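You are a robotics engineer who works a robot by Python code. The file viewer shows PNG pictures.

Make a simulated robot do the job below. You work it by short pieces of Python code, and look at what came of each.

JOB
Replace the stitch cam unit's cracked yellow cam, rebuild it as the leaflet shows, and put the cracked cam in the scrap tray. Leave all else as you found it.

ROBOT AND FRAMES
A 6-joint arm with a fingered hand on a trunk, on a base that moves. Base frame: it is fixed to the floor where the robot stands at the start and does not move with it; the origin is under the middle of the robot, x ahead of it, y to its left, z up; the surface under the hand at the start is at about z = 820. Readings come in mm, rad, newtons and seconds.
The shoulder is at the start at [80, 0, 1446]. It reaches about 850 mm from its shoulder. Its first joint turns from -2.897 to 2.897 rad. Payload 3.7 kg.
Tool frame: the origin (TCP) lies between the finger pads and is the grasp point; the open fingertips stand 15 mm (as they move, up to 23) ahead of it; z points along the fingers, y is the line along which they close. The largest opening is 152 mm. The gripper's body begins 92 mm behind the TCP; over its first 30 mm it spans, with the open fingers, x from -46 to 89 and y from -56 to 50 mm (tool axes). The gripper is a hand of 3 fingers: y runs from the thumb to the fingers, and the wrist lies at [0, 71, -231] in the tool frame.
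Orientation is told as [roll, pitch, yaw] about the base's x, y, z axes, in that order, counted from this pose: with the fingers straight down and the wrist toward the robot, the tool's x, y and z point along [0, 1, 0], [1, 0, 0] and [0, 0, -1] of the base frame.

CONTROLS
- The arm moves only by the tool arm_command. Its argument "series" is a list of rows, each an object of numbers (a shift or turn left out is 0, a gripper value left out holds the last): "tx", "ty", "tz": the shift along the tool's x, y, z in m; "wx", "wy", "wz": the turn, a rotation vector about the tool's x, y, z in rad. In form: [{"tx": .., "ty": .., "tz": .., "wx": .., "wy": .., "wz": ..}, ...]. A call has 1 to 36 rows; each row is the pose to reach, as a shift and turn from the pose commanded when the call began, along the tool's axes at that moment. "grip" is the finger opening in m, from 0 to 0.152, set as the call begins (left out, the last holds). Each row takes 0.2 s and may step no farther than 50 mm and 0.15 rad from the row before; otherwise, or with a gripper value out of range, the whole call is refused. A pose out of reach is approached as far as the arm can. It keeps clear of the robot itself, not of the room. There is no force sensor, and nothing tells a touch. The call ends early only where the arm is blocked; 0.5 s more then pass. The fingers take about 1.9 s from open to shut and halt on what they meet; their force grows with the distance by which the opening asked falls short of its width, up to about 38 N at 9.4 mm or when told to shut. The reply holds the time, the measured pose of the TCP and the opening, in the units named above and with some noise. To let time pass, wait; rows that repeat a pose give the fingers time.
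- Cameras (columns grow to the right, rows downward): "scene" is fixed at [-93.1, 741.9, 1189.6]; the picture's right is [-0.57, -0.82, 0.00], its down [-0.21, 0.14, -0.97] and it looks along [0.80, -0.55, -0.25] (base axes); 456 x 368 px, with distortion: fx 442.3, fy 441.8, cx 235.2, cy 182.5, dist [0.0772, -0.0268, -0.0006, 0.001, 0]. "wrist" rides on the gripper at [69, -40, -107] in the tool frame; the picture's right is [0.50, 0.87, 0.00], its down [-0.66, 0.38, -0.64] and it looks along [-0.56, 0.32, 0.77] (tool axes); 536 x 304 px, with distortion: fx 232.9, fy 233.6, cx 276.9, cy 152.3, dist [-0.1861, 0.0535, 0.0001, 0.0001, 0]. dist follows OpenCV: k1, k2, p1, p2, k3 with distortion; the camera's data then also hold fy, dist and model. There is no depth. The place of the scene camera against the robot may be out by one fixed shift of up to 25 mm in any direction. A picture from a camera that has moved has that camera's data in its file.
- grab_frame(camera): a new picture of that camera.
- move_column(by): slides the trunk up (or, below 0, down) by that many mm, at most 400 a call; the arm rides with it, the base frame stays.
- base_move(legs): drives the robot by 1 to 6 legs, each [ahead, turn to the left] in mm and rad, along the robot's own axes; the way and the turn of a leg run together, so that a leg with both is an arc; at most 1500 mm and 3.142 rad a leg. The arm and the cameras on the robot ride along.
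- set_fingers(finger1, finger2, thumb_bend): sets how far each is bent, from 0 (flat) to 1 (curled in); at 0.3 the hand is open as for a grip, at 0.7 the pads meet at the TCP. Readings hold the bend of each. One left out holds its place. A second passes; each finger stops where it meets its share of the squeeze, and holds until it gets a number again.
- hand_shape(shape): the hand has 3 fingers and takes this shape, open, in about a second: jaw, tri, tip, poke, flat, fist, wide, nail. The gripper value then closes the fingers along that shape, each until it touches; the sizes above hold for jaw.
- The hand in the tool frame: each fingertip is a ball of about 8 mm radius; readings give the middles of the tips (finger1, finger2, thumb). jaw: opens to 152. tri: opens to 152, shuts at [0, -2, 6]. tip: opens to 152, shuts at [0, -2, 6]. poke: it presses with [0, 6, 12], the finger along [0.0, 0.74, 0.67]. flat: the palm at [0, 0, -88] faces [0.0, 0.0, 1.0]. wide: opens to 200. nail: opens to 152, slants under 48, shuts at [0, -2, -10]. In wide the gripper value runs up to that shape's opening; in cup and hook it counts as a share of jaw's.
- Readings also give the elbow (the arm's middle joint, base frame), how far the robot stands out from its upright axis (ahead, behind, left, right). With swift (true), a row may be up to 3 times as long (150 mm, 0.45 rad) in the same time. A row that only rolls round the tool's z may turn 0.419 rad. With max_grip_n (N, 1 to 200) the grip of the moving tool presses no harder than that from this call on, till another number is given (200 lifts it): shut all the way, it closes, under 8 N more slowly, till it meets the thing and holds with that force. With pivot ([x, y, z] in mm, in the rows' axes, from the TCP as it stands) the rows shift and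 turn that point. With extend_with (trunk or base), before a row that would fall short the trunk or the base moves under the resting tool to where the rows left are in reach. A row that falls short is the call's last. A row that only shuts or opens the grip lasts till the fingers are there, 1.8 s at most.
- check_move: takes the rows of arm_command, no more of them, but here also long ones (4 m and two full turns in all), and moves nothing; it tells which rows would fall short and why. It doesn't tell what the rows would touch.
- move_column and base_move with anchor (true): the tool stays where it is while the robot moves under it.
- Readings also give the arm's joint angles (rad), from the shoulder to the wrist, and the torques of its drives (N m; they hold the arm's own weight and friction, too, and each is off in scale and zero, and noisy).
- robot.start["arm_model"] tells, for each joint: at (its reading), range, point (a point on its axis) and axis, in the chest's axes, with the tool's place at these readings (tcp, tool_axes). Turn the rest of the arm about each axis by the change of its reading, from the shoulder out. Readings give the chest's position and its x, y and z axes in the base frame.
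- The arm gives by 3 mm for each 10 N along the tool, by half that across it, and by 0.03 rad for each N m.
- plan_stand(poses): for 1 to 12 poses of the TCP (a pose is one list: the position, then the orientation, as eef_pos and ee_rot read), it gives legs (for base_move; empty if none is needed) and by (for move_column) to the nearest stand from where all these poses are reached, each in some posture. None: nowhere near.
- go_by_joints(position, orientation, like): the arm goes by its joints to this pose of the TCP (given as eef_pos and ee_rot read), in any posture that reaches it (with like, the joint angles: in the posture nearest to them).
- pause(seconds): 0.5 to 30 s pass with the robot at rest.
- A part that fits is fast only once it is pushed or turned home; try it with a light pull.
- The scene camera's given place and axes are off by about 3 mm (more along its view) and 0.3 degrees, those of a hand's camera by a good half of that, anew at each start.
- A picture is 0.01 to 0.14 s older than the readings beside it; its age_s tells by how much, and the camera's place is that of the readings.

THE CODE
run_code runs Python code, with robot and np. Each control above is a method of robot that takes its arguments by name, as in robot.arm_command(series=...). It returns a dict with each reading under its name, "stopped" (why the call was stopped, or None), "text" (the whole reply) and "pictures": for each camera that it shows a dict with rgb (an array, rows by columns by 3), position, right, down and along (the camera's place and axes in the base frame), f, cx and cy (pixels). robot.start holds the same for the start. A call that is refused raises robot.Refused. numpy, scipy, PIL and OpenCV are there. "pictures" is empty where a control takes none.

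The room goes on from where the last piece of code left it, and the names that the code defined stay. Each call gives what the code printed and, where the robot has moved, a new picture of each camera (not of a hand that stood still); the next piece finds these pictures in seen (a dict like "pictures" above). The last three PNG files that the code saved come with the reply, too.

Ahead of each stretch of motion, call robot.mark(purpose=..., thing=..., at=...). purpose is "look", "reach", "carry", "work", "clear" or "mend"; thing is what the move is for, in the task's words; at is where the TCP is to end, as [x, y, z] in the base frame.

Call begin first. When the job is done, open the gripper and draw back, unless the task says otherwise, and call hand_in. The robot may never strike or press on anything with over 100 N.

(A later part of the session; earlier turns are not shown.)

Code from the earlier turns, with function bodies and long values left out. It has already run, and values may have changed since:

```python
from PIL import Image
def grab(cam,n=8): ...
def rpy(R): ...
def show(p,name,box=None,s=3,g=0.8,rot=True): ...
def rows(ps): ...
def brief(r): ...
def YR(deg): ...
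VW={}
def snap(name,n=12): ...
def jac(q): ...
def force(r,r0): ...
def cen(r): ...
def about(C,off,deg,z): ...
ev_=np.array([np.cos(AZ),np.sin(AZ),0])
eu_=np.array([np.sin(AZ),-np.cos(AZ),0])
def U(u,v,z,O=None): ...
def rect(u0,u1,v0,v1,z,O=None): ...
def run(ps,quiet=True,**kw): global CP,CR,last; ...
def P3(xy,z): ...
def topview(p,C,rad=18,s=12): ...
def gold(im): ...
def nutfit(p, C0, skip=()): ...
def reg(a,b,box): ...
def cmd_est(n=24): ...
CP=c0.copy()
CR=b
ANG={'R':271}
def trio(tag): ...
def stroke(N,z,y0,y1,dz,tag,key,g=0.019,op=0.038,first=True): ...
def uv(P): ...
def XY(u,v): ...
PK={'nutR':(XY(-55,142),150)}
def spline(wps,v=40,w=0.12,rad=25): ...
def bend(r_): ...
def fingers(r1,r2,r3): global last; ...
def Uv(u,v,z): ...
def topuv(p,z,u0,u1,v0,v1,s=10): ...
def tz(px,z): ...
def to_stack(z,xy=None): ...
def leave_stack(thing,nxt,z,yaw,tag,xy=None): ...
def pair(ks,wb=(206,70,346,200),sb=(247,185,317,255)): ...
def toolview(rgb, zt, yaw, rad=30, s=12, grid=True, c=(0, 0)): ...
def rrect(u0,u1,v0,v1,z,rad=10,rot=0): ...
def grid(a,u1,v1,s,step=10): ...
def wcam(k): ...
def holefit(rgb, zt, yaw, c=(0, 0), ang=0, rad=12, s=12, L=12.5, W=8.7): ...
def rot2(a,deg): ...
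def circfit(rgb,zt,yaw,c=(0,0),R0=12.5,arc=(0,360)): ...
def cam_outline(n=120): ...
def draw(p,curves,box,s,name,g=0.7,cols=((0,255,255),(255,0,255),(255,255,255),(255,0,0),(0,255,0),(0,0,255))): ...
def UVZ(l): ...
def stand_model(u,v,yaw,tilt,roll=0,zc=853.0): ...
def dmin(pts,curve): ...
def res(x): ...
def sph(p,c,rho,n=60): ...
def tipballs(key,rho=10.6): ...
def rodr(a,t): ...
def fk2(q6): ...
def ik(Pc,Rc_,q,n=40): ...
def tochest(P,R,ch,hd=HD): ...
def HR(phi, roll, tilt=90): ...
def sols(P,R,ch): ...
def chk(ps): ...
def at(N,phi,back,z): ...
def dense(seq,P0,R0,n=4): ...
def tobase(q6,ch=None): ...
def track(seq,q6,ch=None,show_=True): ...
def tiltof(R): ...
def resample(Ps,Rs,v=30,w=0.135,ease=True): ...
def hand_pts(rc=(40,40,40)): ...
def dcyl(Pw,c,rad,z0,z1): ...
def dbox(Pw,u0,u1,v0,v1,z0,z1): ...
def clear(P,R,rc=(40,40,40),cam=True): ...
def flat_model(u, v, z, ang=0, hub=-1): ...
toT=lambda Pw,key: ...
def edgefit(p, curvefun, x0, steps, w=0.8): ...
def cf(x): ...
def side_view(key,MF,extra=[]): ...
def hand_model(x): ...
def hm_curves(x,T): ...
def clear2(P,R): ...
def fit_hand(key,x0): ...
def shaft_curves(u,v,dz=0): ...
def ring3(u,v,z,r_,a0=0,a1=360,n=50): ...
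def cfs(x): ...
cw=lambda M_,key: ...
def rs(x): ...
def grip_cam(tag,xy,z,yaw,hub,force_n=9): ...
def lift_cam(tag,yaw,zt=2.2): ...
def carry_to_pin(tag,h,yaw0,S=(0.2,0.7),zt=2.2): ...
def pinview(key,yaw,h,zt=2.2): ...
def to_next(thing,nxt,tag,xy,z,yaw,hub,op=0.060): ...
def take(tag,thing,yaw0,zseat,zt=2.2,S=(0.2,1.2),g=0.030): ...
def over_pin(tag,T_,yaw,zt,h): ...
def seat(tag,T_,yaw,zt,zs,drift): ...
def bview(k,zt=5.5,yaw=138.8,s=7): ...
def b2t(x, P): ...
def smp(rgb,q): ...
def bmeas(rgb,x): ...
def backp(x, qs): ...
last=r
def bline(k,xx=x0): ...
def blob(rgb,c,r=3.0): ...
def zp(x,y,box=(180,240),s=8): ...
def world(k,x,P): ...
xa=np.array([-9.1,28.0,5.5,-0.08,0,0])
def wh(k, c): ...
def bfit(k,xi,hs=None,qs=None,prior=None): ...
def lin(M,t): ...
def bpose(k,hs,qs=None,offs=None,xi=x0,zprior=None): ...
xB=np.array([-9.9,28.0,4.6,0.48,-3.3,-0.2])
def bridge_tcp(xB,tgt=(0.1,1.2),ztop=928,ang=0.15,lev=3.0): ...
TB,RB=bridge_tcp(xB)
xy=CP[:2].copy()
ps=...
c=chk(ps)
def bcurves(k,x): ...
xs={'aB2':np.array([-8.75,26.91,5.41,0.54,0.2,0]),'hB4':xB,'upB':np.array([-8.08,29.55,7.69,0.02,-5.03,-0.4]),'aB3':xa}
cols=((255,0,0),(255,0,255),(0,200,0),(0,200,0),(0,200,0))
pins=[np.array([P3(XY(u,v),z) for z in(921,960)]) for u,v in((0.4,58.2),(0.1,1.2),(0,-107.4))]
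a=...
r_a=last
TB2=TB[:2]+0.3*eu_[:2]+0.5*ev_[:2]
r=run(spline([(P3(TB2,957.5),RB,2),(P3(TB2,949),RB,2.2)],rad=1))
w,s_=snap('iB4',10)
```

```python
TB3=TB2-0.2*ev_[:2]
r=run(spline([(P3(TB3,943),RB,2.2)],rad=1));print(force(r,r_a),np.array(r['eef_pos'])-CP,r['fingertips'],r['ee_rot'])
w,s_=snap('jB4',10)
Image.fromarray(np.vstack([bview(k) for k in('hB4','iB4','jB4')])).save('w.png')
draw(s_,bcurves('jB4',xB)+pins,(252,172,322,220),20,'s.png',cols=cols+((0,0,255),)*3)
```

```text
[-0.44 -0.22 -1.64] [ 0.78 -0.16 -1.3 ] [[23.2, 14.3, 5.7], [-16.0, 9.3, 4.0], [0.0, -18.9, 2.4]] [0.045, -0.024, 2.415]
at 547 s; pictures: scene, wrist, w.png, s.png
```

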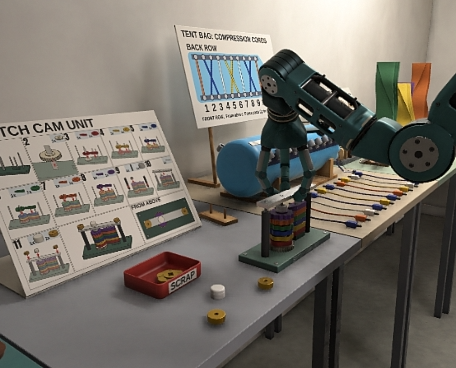

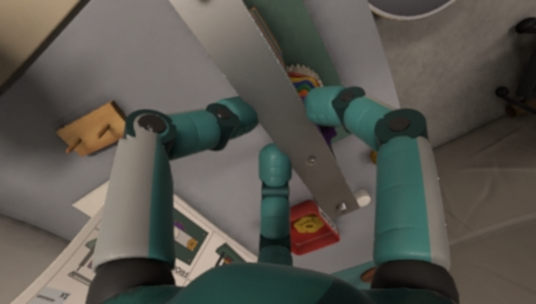

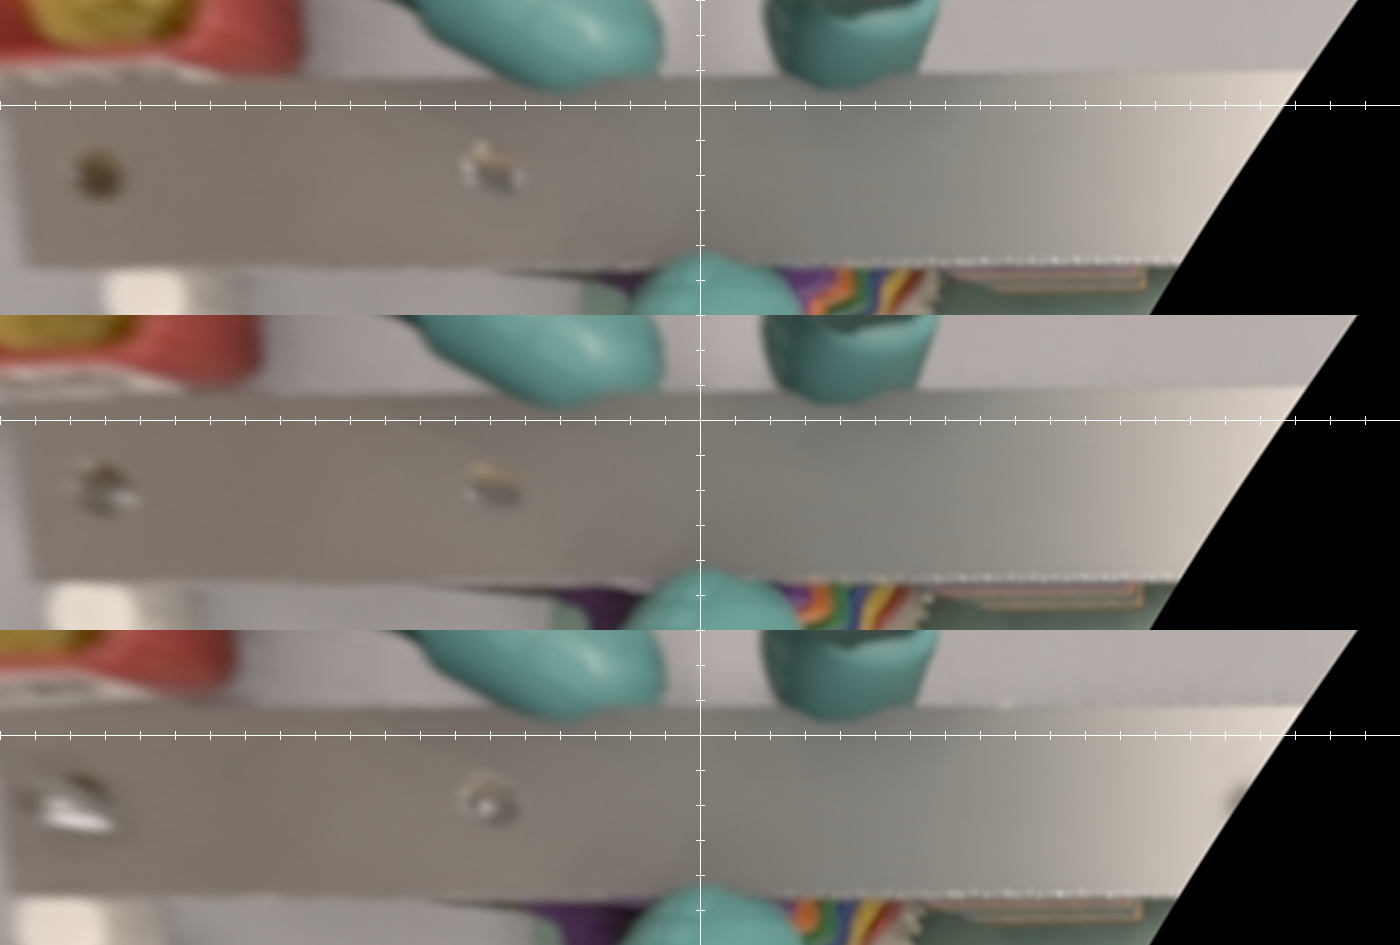

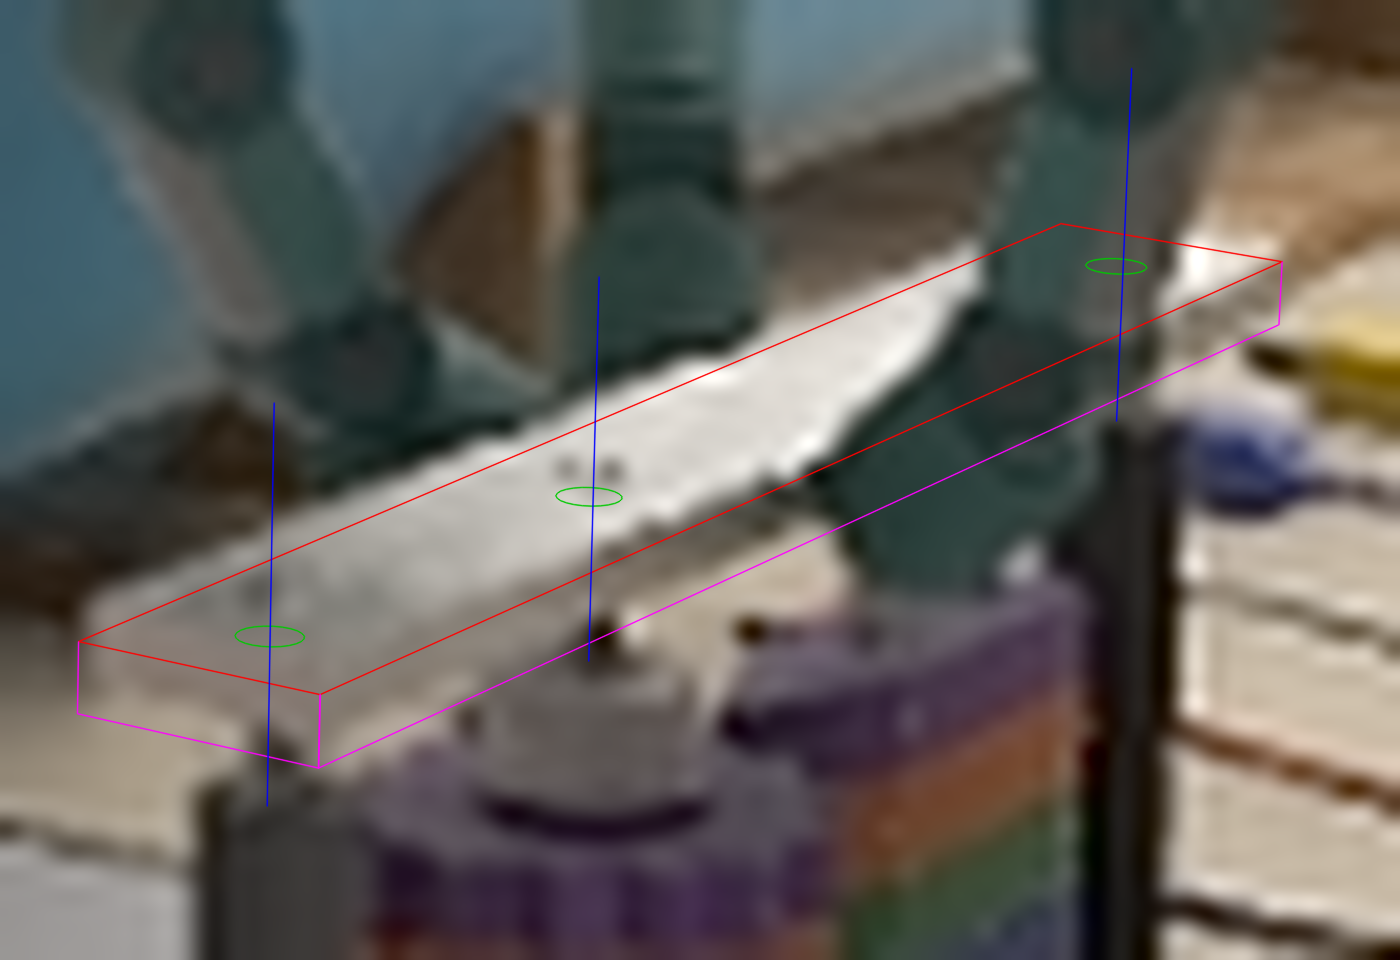

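```python
r=run(spline([(P3(TB3,932.5),RB,2.6)],rad=1));print(force(r,r_a),np.array(r['eef_pos'])-CP,r['fingertips'],r['ee_rot'])
w,s_=snap('sB4',10)
Image.fromarray(np.vstack([bview(k) for k in('jB4','sB4','gB')])).save('w.png')
d=dict(VW['aB2']);cv=bcurves('aB2',xs['aB2'])
Image.fromarray(np.vstack([draw(VW[k]['s'],cv,(252,182,322,220),20,None,cols=cols) for k in('aB2','sB4')])).save('s.png')
```

```text
[-0.18 -0.67 -3.01] [-0.32 -0.96 -0.6 ] [[23.2, 14.3, 5.7], [-16.0, 9.3, 4.0], [0.0, -18.9, 2.4]] [0.044, -0.023, 2.415]
at 549 s; pictures: scene, wrist, w.png, s.png
```

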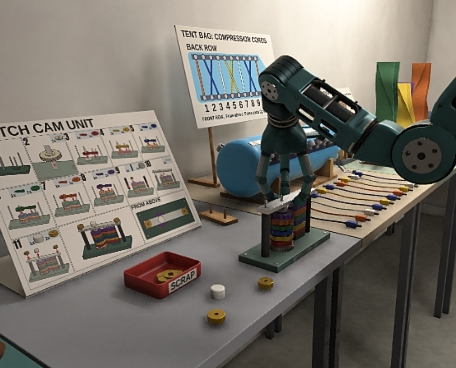

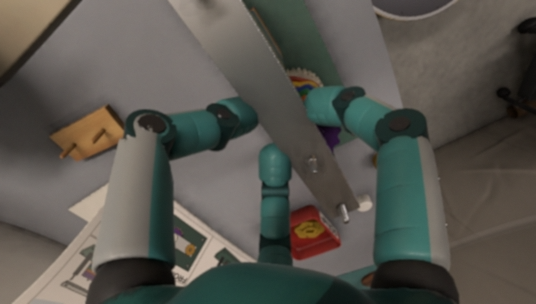

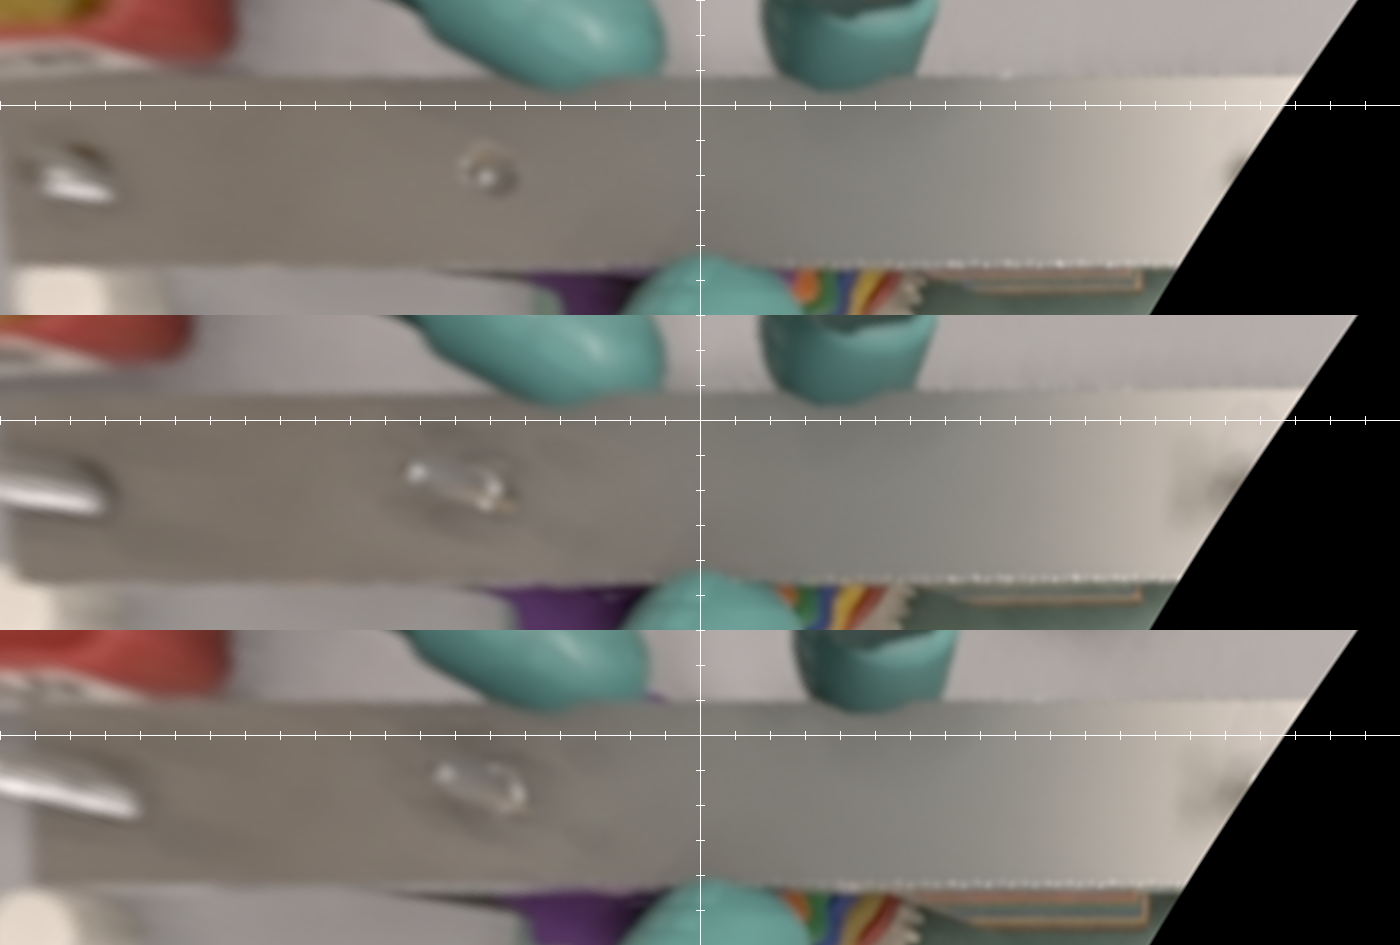

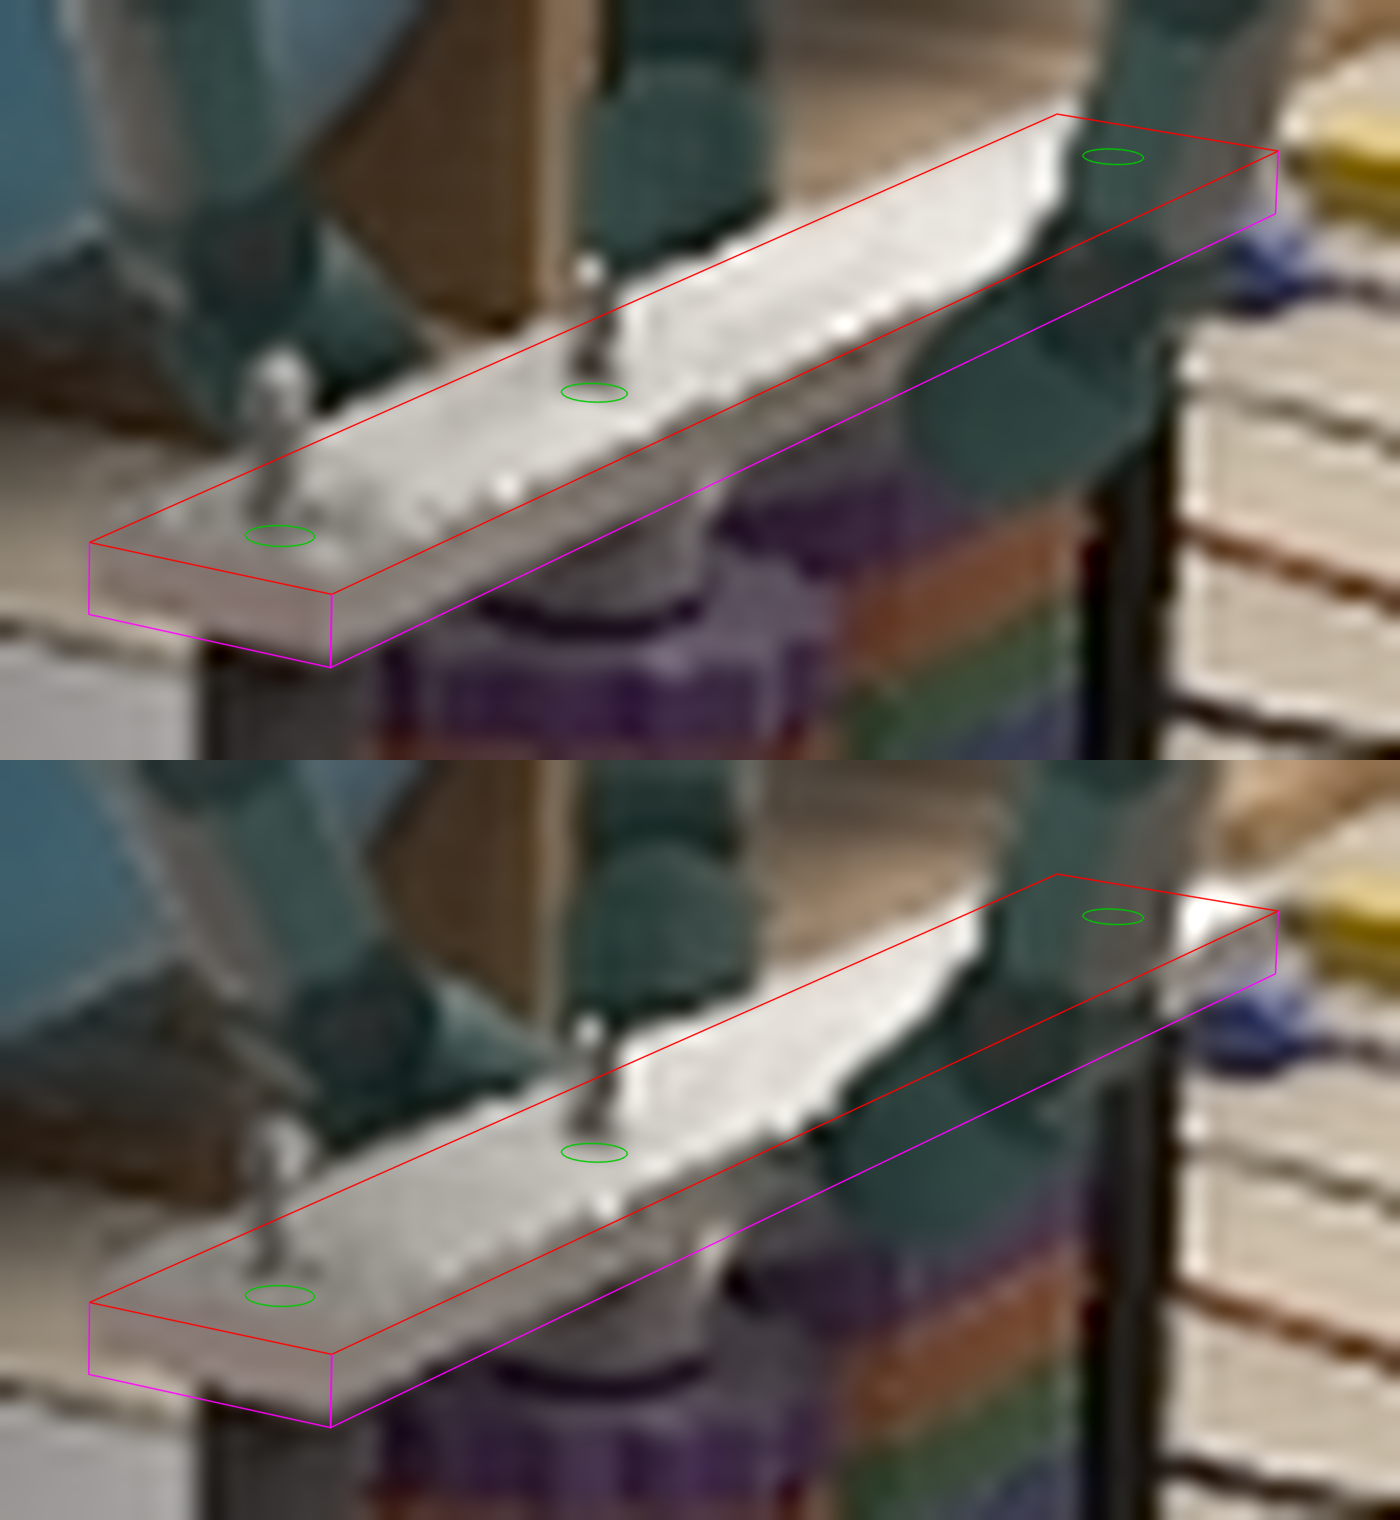

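```python
ks=[k for k in VW if (k[-1] in 'RL' or k[1:2] in('R','L') or k[:3] in('pkR','pkL')) and not k.startswith('lk')]
for k in ks:
    d=VW[k];r=d['r'];print(k,'t',r.get('t'),uv(d['CP']),round(d['CP'][2],1),'yaw',round(np.degrees(rpy(d['CR'])[2])%360,1),'rot',round(np.degrees(r['ee_rot'][2])%360,1),'z',r['eef_pos'][2],'w',r['gripper_width'],'tq',r['joint torques'][3:],r['chest position'][2])
print(ANG)
```

```text
hR t 7.8 [   1.47 -110.82] 972.0 yaw 138.8 rot 138.8 z 972.7 w 82.0 tq [5.14, -0.19, 0.65, -0.07] 1387.7
aR t 9.4 [   0.4  -109.93] 945.0 yaw 138.8 rot 138.8 z 946.3 w 46.7 tq [5.27, -0.05, 0.48, -0.05] 1387.7
gR t 11.5 [   0.4  -109.93] 945.0 yaw 138.8 rot 138.9 z 945.8 w 23.8 tq [6.09, -0.13, 0.71, -0.02] 1387.7
pR t 12.4 [   0.4  -109.93] 951.0 yaw 138.8 rot 138.9 z 946.8 w 23.6 tq [9.81, -0.43, 1.31, -0.03] 1387.6
pR2 t 13.2 [   0.4  -109.93] 954.0 yaw 138.8 rot 138.9 z 948.3 w 22.8 tq [11.84, -0.47, 2.13, 0.21] 1386.8
tR t 14.9 [   2.35 -109.14] 948.0 yaw 175.0 rot 175.0 z 946.8 w 21.8 tq [8.3, 0.18, 2.19, 0.04] 1386.6
oR1 t 18.4 [  -0. -108.] 943.3 yaw 99.0 rot 98.9 z 943.6 w 37.6 tq [5.25, -0.28, 0.22, -0.13] 1387.5
gR1 t 19.8 [  -0. -108.] 943.3 yaw 99.0 rot 98.9 z 944.2 w 23.4 tq [5.09, -0.1, -0.04, 0.0] 1387.5
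tR1 t 22.3 [  -0. -108.] 946.3 yaw 179.0 rot 178.5 z 947.1 w 22.1 tq [5.06, -1.99, 0.46, -1.03] 1387.2
oR2 t 25.7 [  -0. -108.] 943.3 yaw 99.0 rot 98.5 z 943.8 w 39.1 tq [5.21, -0.31, 0.06, -0.06] 1385.2
gR2 t 27.0 [  -0. -108.] 943.3 yaw 99.0 rot 98.9 z 942.6 w 21.2 tq [5.15, -0.04, 0.39, 0.03] 1386.5
tR2 t 29.5 [  -0. -108.] 945.3 yaw 178.0 rot 178.0 z 947.6 w 19.9 tq [4.55, -0.69, -1.02, -0.58] 1386.4
oR3 t 33.0 [  -0. -108.] 948.0 yaw 99.0 rot 98.6 z 948.5 w 38.1 tq [4.84, -0.35, 0.12, -0.09] 1386.3
gR3 t 34.3 [  -0. -108.] 948.0 yaw 99.0 rot 98.9 z 946.9 w 23.8 tq [5.89, -0.56, 0.51, -0.06] 1386.3
tR3 t 36.8 [  -0. -108.] 950.0 yaw 178.0 rot 177.9 z 947.9 w 24.0 tq [8.64, -0.04, 2.14, -0.11] 1386.3
oR4 t 43.5 [  -0. -108.] 948.3 yaw 68.0 rot 67.8 z 948.7 w 39.5 tq [4.74, -0.22, -0.47, -0.19] 1474.1
gR4 t 45.3 [  -0. -108.] 948.3 yaw 68.0 rot 68.0 z 946.8 w 24.4 tq [6.38, -0.18, -1.06, -0.27] 1473.3
tR4 t 48.5 [  -0. -108.] 950.8 yaw 180.0 rot 179.9 z 948.5 w 23.8 tq [9.36, -0.24, 1.07, -0.22] 1473.5
oR5 t 53.3 [  -0. -108.] 948.5 yaw 68.0 rot 67.9 z 947.5 w 39.0 tq [5.02, -0.23, -0.24, -0.1] 1473.7
gR5 t 54.8 [  -0. -108.] 948.5 yaw 68.0 rot 67.9 z 946.0 w 24.7 tq [6.31, -0.47, 0.01, 0.01] 1473.7
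tR5 t 58.0 [  -0. -108.] 951.5 yaw 180.0 rot 180.1 z 947.0 w 24.7 tq [11.38, 0.2, 2.58, -0.07] 1473.3
oR6 t 62.4 [  -0. -108.] 948.5 yaw 68.0 rot 67.7 z 949.8 w 38.0 tq [5.71, -0.21, -0.45, -0.07] 1473.3
gR6 t 64.4 [  -0. -108.] 948.5 yaw 68.0 rot 67.8 z 947.5 w 25.3 tq [6.83, -0.2, -0.88, -0.23] 1474.1
tR6 t 67.7 [  -0. -108.] 951.5 yaw 180.0 rot 180.2 z 948.7 w 25.2 tq [11.0, -0.28, 2.22, -0.3] 1473.5
oR7 t 72.8 [  -0. -108.] 948.5 yaw 68.0 rot 68.1 z 948.7 w 37.5 tq [4.82, -0.2, -0.36, -0.1] 1473.5
gR7 t 74.1 [  -0. -108.] 948.5 yaw 68.0 rot 68.2 z 947.3 w 25.0 tq [6.17, -0.29, 0.13, 0.1] 1473.4
tR7 t 77.3 [  -0. -108.] 951.5 yaw 180.0 rot 180.1 z 948.1 w 24.3 tq [11.44, 0.28, 2.24, 0.01] 1473.5
tR8 t 86.5 [  -0. -108.] 952.0 yaw 180.0 rot 180.0 z 949.0 w 23.7 tq [10.96, -0.14, 2.34, -0.13] 1473.9
tR9 t 96.0 [  -0. -108.] 952.3 yaw 180.0 rot 180.0 z 950.0 w 24.5 tq [11.73, 0.03, 2.39, -0.13] 1472.8
tR10 t 105.2 [  -0. -108.] 952.6 yaw 180.0 rot 180.1 z 948.5 w 24.7 tq [12.01, -0.43, 2.58, -0.29] 1473.3
tR11 t 115.3 [  -0. -108.] 952.9 yaw 180.0 rot 179.9 z 949.7 w 23.4 tq [9.95, -0.33, 2.19, -0.25] 1472.8
tR12 t 125.3 [  -0. -108.] 953.2 yaw 180.0 rot 180.3 z 949.2 w 23.7 tq [10.12, -0.6, 1.67, -0.38] 1473.6
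tR12p t 137.3 [  -0. -108.] 953.2 yaw 180.0 rot 180.3 z 949.4 w 23.7 tq [9.77, -0.64, 1.39, -0.32] 1473.6
tR13 t 144.7 [  -0. -108.] 953.0 yaw 180.0 rot 180.1 z 951.0 w 23.8 tq [9.21, -0.36, 1.52, -0.24] 1473.7
tR14 t 152.1 [  -0. -108.] 953.2 yaw 180.0 rot 179.9 z 952.4 w 24.5 tq [6.76, -0.01, 0.83, -0.12] 1473.3
freeR t 152.1 [  -0. -108.] 953.2 yaw 180.0 rot 179.9 z 952.4 w 24.5 tq [6.76, -0.01, 0.83, -0.12] 1473.3
upR t 153.2 [  -0. -108.] 968.0 yaw 180.0 rot 179.9 z 966.8 w 24.4 tq [6.92, 0.05, 0.64, -0.12] 1473.3
pkR t 156.1 [-55. 142.] 839.0 yaw 150.0 rot 150.2 z 838.7 w 24.7 tq [5.87, -0.28, -0.12, -0.1] 1473.3
pkR2 t 156.8 [-55. 142.] 836.5 yaw 150.0 rot 149.9 z 835.7 w 25.3 tq [4.97, -0.37, -0.21, 0.03] 1473.3
pkR3 t 157.5 [-55. 142.] 834.5 yaw 150.0 rot 149.8 z 834.4 w 24.9 tq [4.52, -0.25, -0.04, -0.09] 1473.3
pkRup t 159.9 [-55. 142.] 900.0 yaw 150.0 rot 149.8 z 899.4 w 38.7 tq [5.63, -0.3, 0.0, -0.04] 1473.3
hL t 161.6 [ 0. 56.] 966.0 yaw 108.0 rot 107.9 z 964.7 w 38.8 tq [5.84, -0.29, -0.2, -0.19] 1472.0
aL t 176.6 [ 0.24 56.66] 949.0 yaw 93.0 rot 92.7 z 949.0 w 35.0 tq [5.12, -0.22, -0.35, -0.05] 1477.4
gL0 t 178.4 [ 0.59 57.39] 949.0 yaw 93.0 rot 92.9 z 947.1 w 23.3 tq [6.69, -0.86, -0.02, 0.08] 1476.8
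tL1 t 180.7 [ 0.59 57.39] 949.3 yaw 202.0 rot 201.9 z 947.8 w 23.6 tq [8.73, -0.63, 1.47, -0.34] 1476.8
tL2 t 188.4 [ 0.59 57.39] 950.0 yaw 202.0 rot 202.0 z 948.9 w 23.9 tq [8.0, -0.55, 0.52, -0.44] 1476.6
tL3 t 195.8 [ 0.59 57.39] 950.2 yaw 202.0 rot 201.9 z 951.0 w 22.7 tq [5.93, -0.09, 0.2, -0.18] 1476.0
tL4 t 203.3 [ 0.59 57.39] 949.3 yaw 202.0 rot 202.2 z 948.0 w 22.7 tq [8.59, -0.39, 1.36, -0.25] 1476.6
tL5 t 210.2 [ 0.59 57.39] 949.4 yaw 202.0 rot 202.4 z 947.1 w 24.9 tq [8.27, -0.47, 1.22, -0.32] 1476.0
tL6 t 216.6 [ 0.59 57.39] 949.6 yaw 202.0 rot 202.0 z 949.4 w 21.6 tq [7.8, -0.07, 1.44, -0.11] 1477.4
tL7 t 224.1 [ 0.59 57.39] 949.8 yaw 202.0 rot 201.8 z 948.1 w 23.9 tq [8.49, -0.65, 1.43, -0.41] 1476.7
tL8 t 230.8 [ 0.59 57.39] 950.0 yaw 202.0 rot 202.1 z 951.0 w 20.7 tq [6.39, -0.24, 0.43, -0.25] 1475.6
tL9 t 237.8 [ 0.59 57.39] 949.9 yaw 202.0 rot 202.3 z 948.0 w 22.1 tq [8.85, -0.39, 1.68, -0.36] 1475.6
tL10 t 245.4 [ 0.59 57.39] 950.1 yaw 202.0 rot 202.1 z 949.7 w 25.0 tq [8.01, -0.55, 0.6, -0.33] 1476.6
tL11 t 252.1 [ 0.59 57.39] 950.3 yaw 202.0 rot 202.0 z 948.4 w 25.3 tq [8.6, 0.02, 1.58, -0.01] 1475.6
tL12 t 258.3 [ 0.59 57.39] 950.4 yaw 202.0 rot 202.1 z 948.9 w 25.0 tq [7.47, -0.47, 0.87, -0.28] 1476.6
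tL13 t 264.8 [ 0.59 57.39] 953.4 yaw 202.0 rot 202.1 z 949.7 w 24.9 tq [10.26, -0.53, 1.77, -0.28] 1476.5
tL14 t 271.0 [ 0.59 57.39] 953.4 yaw 202.0 rot 202.3 z 953.2 w 25.9 tq [7.52, -0.54, 1.53, -0.18] 1477.2
freeL t 271.0 [ 0.59 57.39] 953.4 yaw 202.0 rot 202.3 z 953.2 w 25.9 tq [7.52, -0.54, 1.53, -0.18] 1477.2
upL t 272.1 [ 0.59 57.39] 968.0 yaw 201.0 rot 201.2 z 967.4 w 25.9 tq [6.3, 0.05, 0.64, -0.04] 1477.5
pkL t 274.8 [-55. 274.] 835.3 yaw 200.0 rot 199.9 z 834.0 w 26.0 tq [5.81, -0.19, 0.16, -0.06] 1477.4
{'R': 1503, 'L': 1526}
at 549 s; pictures: none, as the robot has not moved
```

```python
s_=grab('scene',24)
show(s_,'s.png',(0,180,200,300),7)
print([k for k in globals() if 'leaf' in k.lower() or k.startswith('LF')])
```

```text
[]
at 549 s; pictures: s.png
```

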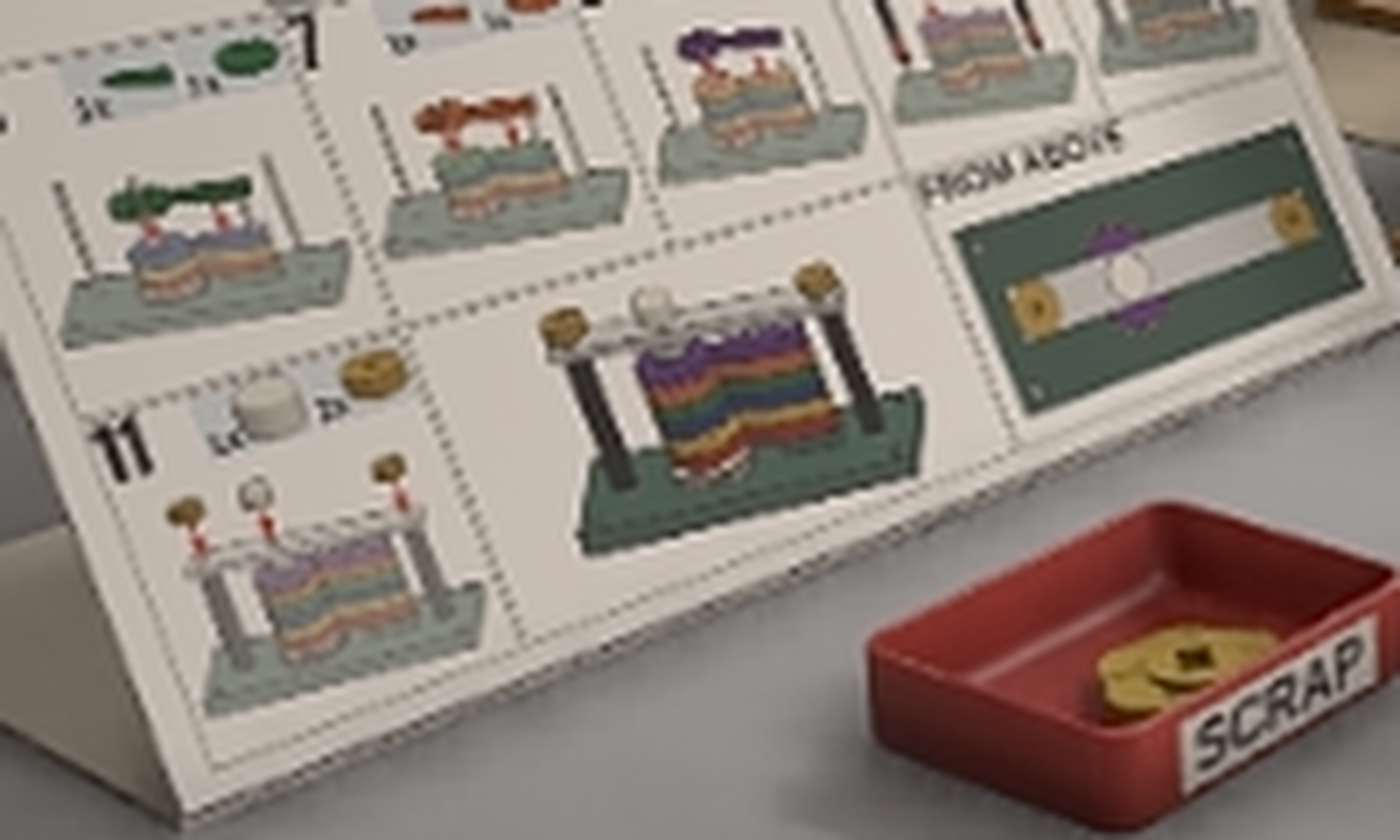

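```python
s=CP[:2].copy();NRp=PK['nutR'][0];RN=YR(152)
sv=(CP.copy(),CR.copy())
CP=P3(s,956)
ps=spline([(P3(s,974),YR(140),20),(P3(XY(-30,85),973),YR(150),34),(P3(NRp,935),RN,34),(P3(NRp,866),RN,26),(P3(NRp,850),RN,10),(P3(NRp,843),RN,5)])
CP=sv[0]
print(len(ps),chk([(P3(s,956),CR)]+ps))
for p,R in ps: print(uv(p),p[2].round(1),np.degrees(rpy(R)).round(1))
```

```text
13 None
[ 10.35 -26.54] 963.2 [  1.6  -0.9 139.1]
[  4.61 -10.69] 973.9 [  0.    0.  141.4]
[-6.13 19.  ] 973.6 [  0.    0.  144.1]
[-16.87  48.7 ] 973.3 [  0.    0.  146.7]
[-27.76  78.17] 971.1 [  0.    0.  149.4]
[-38.85 105.17] 959.6 [  0.    0.  150.7]
[-49.3  129.01] 942.5 [  0.    0.  151.6]
[-54.62 141.14] 918.3 [  0.   0. 152.]
[-55. 142.] 893.5 [  0.   0. 152.]
[-55. 142.] 869.8 [  0.   0. 152.]
[-55. 142.] 855.8 [  0.   0. 152.]
[-55. 142.] 847.9 [  0.   0. 152.]
[-55. 142.] 843.0 [  0.   0. 152.]
at 549 s; pictures: scene, wrist
```

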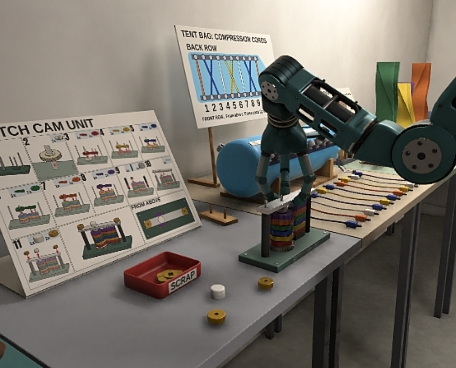

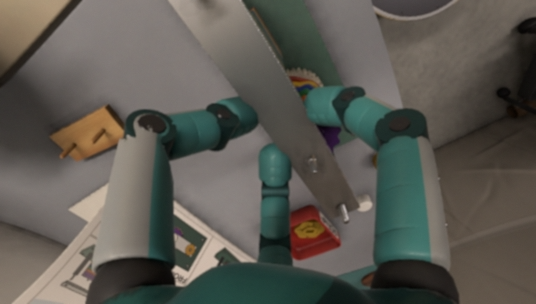

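```python
robot.mark(purpose='clear',thing='bridge',at=P3(s,956).tolist())
run([(CP,CR),(CP,CR)],grip=0.052)
run(spline([(P3(s,941),CR,6),(P3(s,956),CR,16)]));snap('lvB4',8)
robot.mark(purpose='reach',thing='right nut',at=P3(NRp,837.5).tolist())
r=run(spline([(P3(s,974),YR(140),20),(P3(XY(-30,85),973),YR(150),34),(P3(NRp,935),RN,34),(P3(NRp,866),RN,26),(P3(NRp,850),RN,10),(P3(NRp,843),RN,5)]),grip=0.040);brief(r)
w,s_=snap('aR2',10);print(circfit(w['rgb'],842-831,152,R0=12.6,arc=(0,352)),circfit(w['rgb'],842-831,152,R0=3,arc=(0,352)))
Image.fromarray(toolview(w['rgb'],842-831,152,rad=25,s=16)).save('w.png');draw(s_,[],(240,255,300,305),14,'s.png')
Image.fromarray(np.vstack([draw(VW[k]['s'],cv,(252,182,322,220),20,None,cols=cols) for k in('hB','lvB4')])).save('t.png')
```

```text
t 553.6 stop None eef [465.5, 309.6, 842.1] err [ 0.24 -0.65 -0.9 ] rot [0.002, 0.003, 2.65] w 40.8 
  tips [[24.1, 14.1, 6.6], [-24.1, 14.1, 5.9], [-0.2, -28.1, 5.9]] 
  tq [-0.79, 13.24, 0.1, 5.79, -0.36, 0.23, -0.13] q [-0.62, 0.265, 0.0, 1.583, -0.695, -1.684, -1.871]
(array([-0.56, -1.19]), np.float64(-6.624898163266412)) (array([0.61, 0.14]), np.float64(-5.311751492408184))
at 554 s; pictures: scene, wrist, w.png, s.png, t.png
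```

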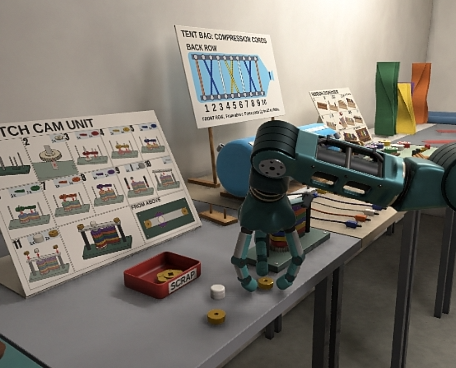

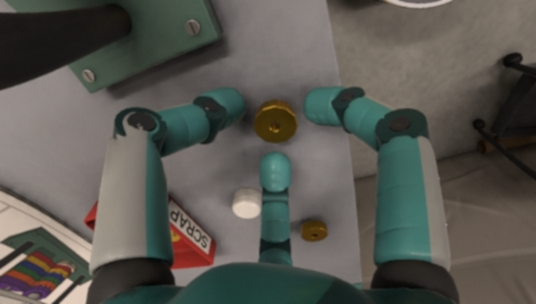

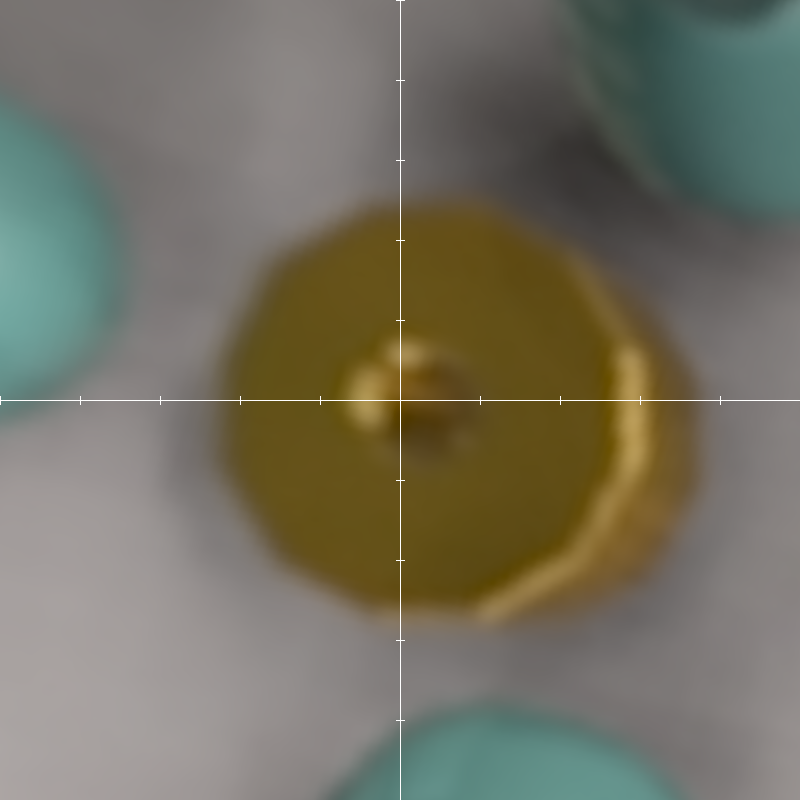

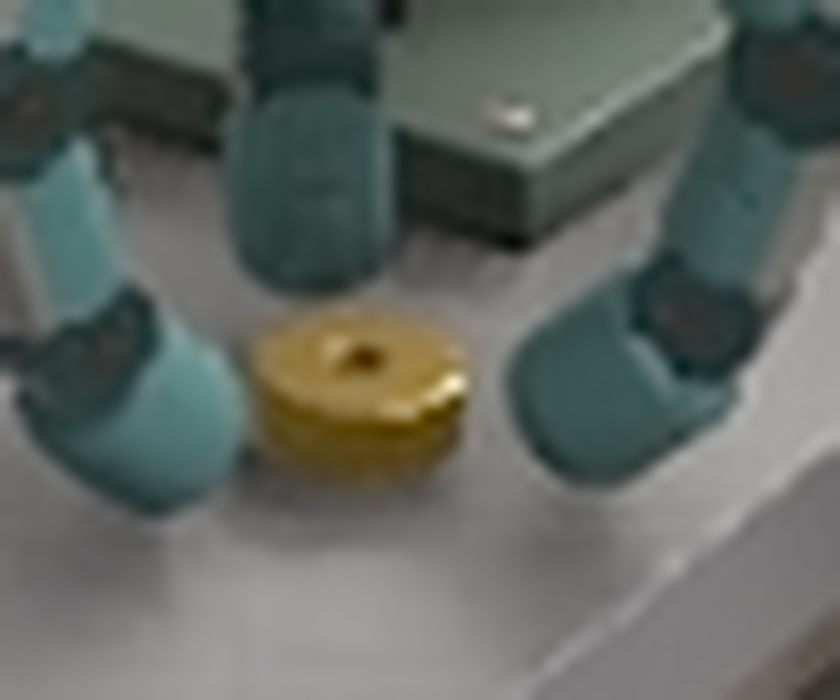

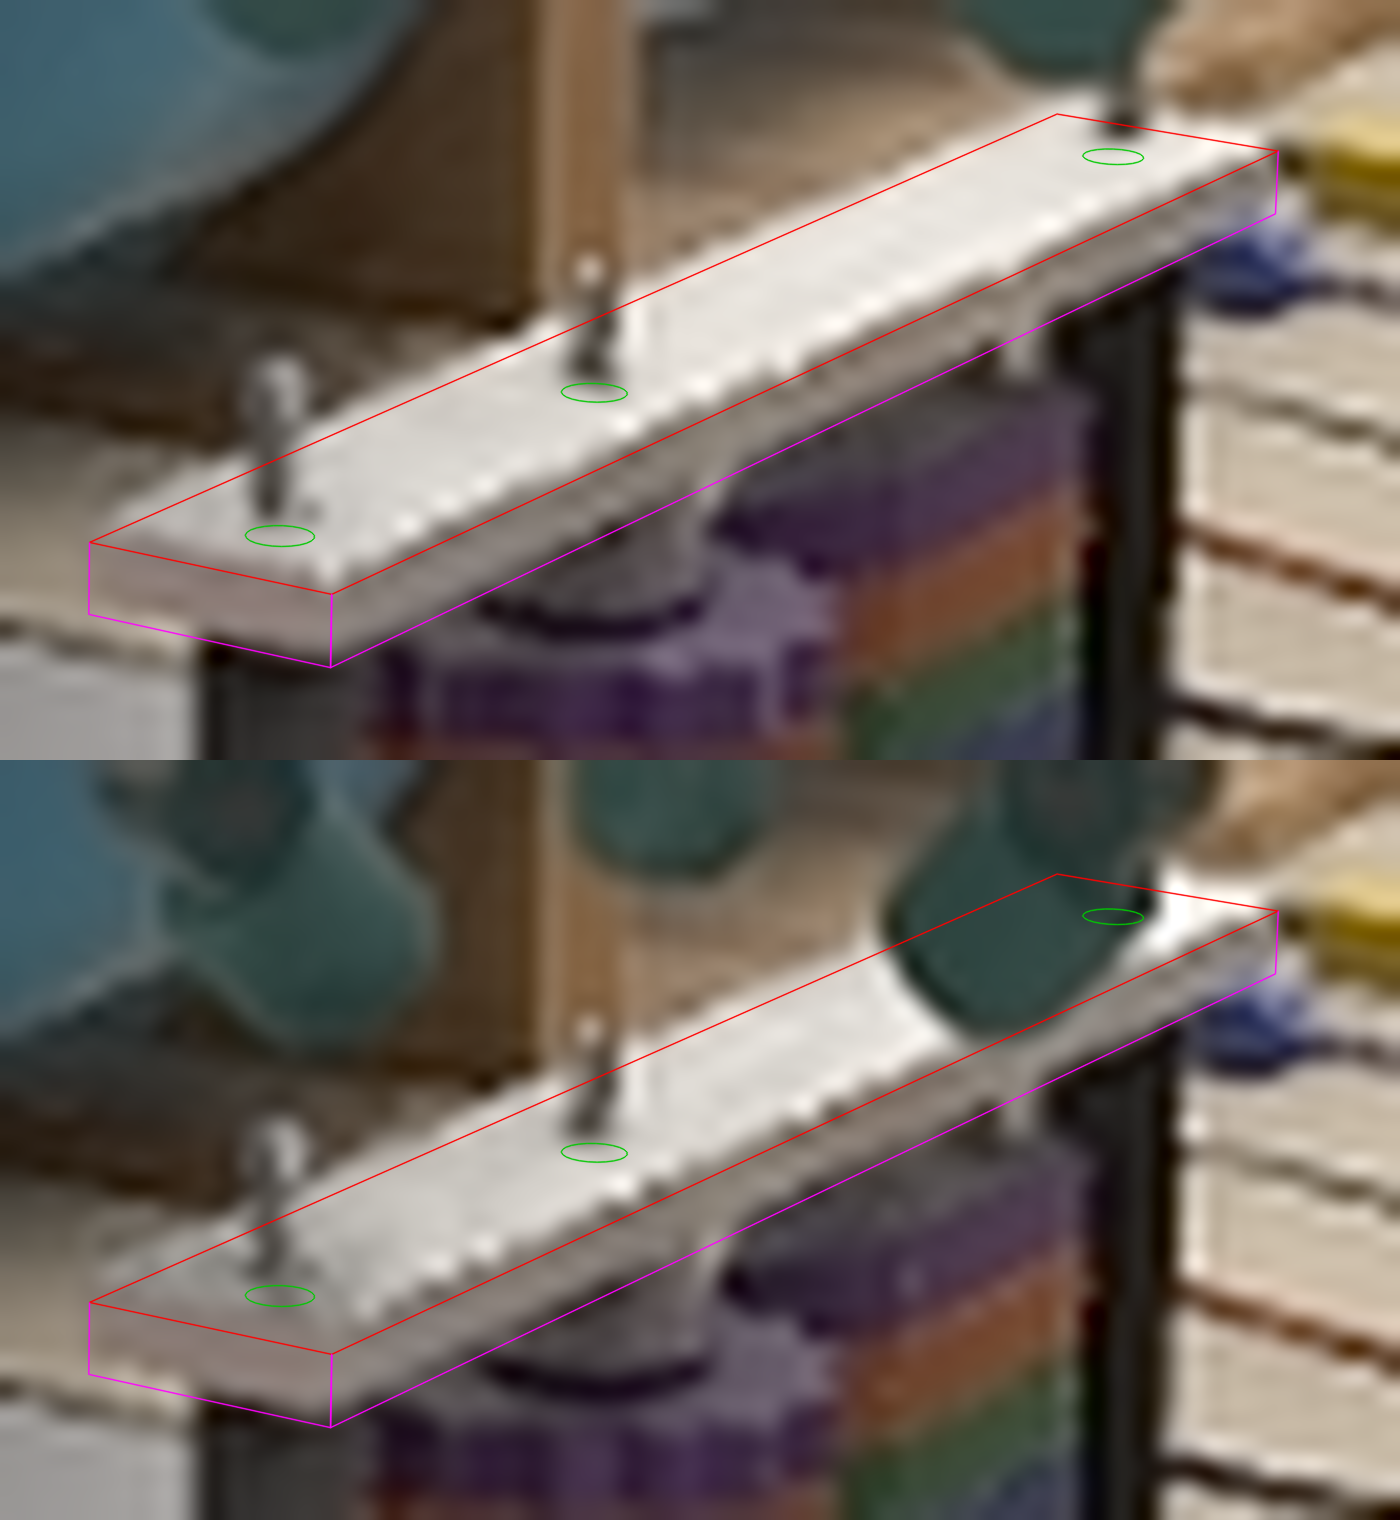

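```python
r_a=last
N2=NRp-0.5*ev_[:2]
r=run(spline([(P3(N2,836.3),RN,2.6)],rad=1));print(force(r,r_a),np.array(r['eef_pos'])-CP,r['fingertips'])
r=run([(CP,CR)],grip=0.017,max_grip_n=9);brief(r);print(force(r,r_a))
w,s_=snap('gR20',10)
print(circfit(w['rgb'],6,152,R0=3,arc=(0,352)))
Image.fromarray(np.hstack([toolview(VW[k]['w']['rgb'],6,y,rad=22,s=14) for k,y in(('gR20',152),('pkR',150))])).save('w.png');draw(s_,[],(240,255,300,305),14,'s.png')
```

```text
[-0.34 -1.03 -3.09] [ 0.48 -0.68 -0.9 ] [[24.1, 14.1, 6.6], [-24.1, 14.1, 5.9], [-0.2, -28.1, 5.9]]
t 555.7 stop None eef [465.4, 308.2, 834.3] err [-0.02 -1.58 -2.  ] rot [0.003, 0.003, 2.65] w 26.7 
  tips [[16.6, 8.7, 5.0], [-15.3, 8.9, 5.1], [1.2, -19.1, 4.6]] 
  tq [-1.14, 14.1, 0.05, 5.34, -0.26, 0.13, -0.11] q [-0.618, 0.26, 0.0, 1.566, -0.695, -1.665, -1.857]
[-0.6   0.37  0.5 ]
(array([2.82, 1.28]), np.float64(-5.286207126228317))
at 556 s; pictures: scene, wrist, w.png, s.png
```

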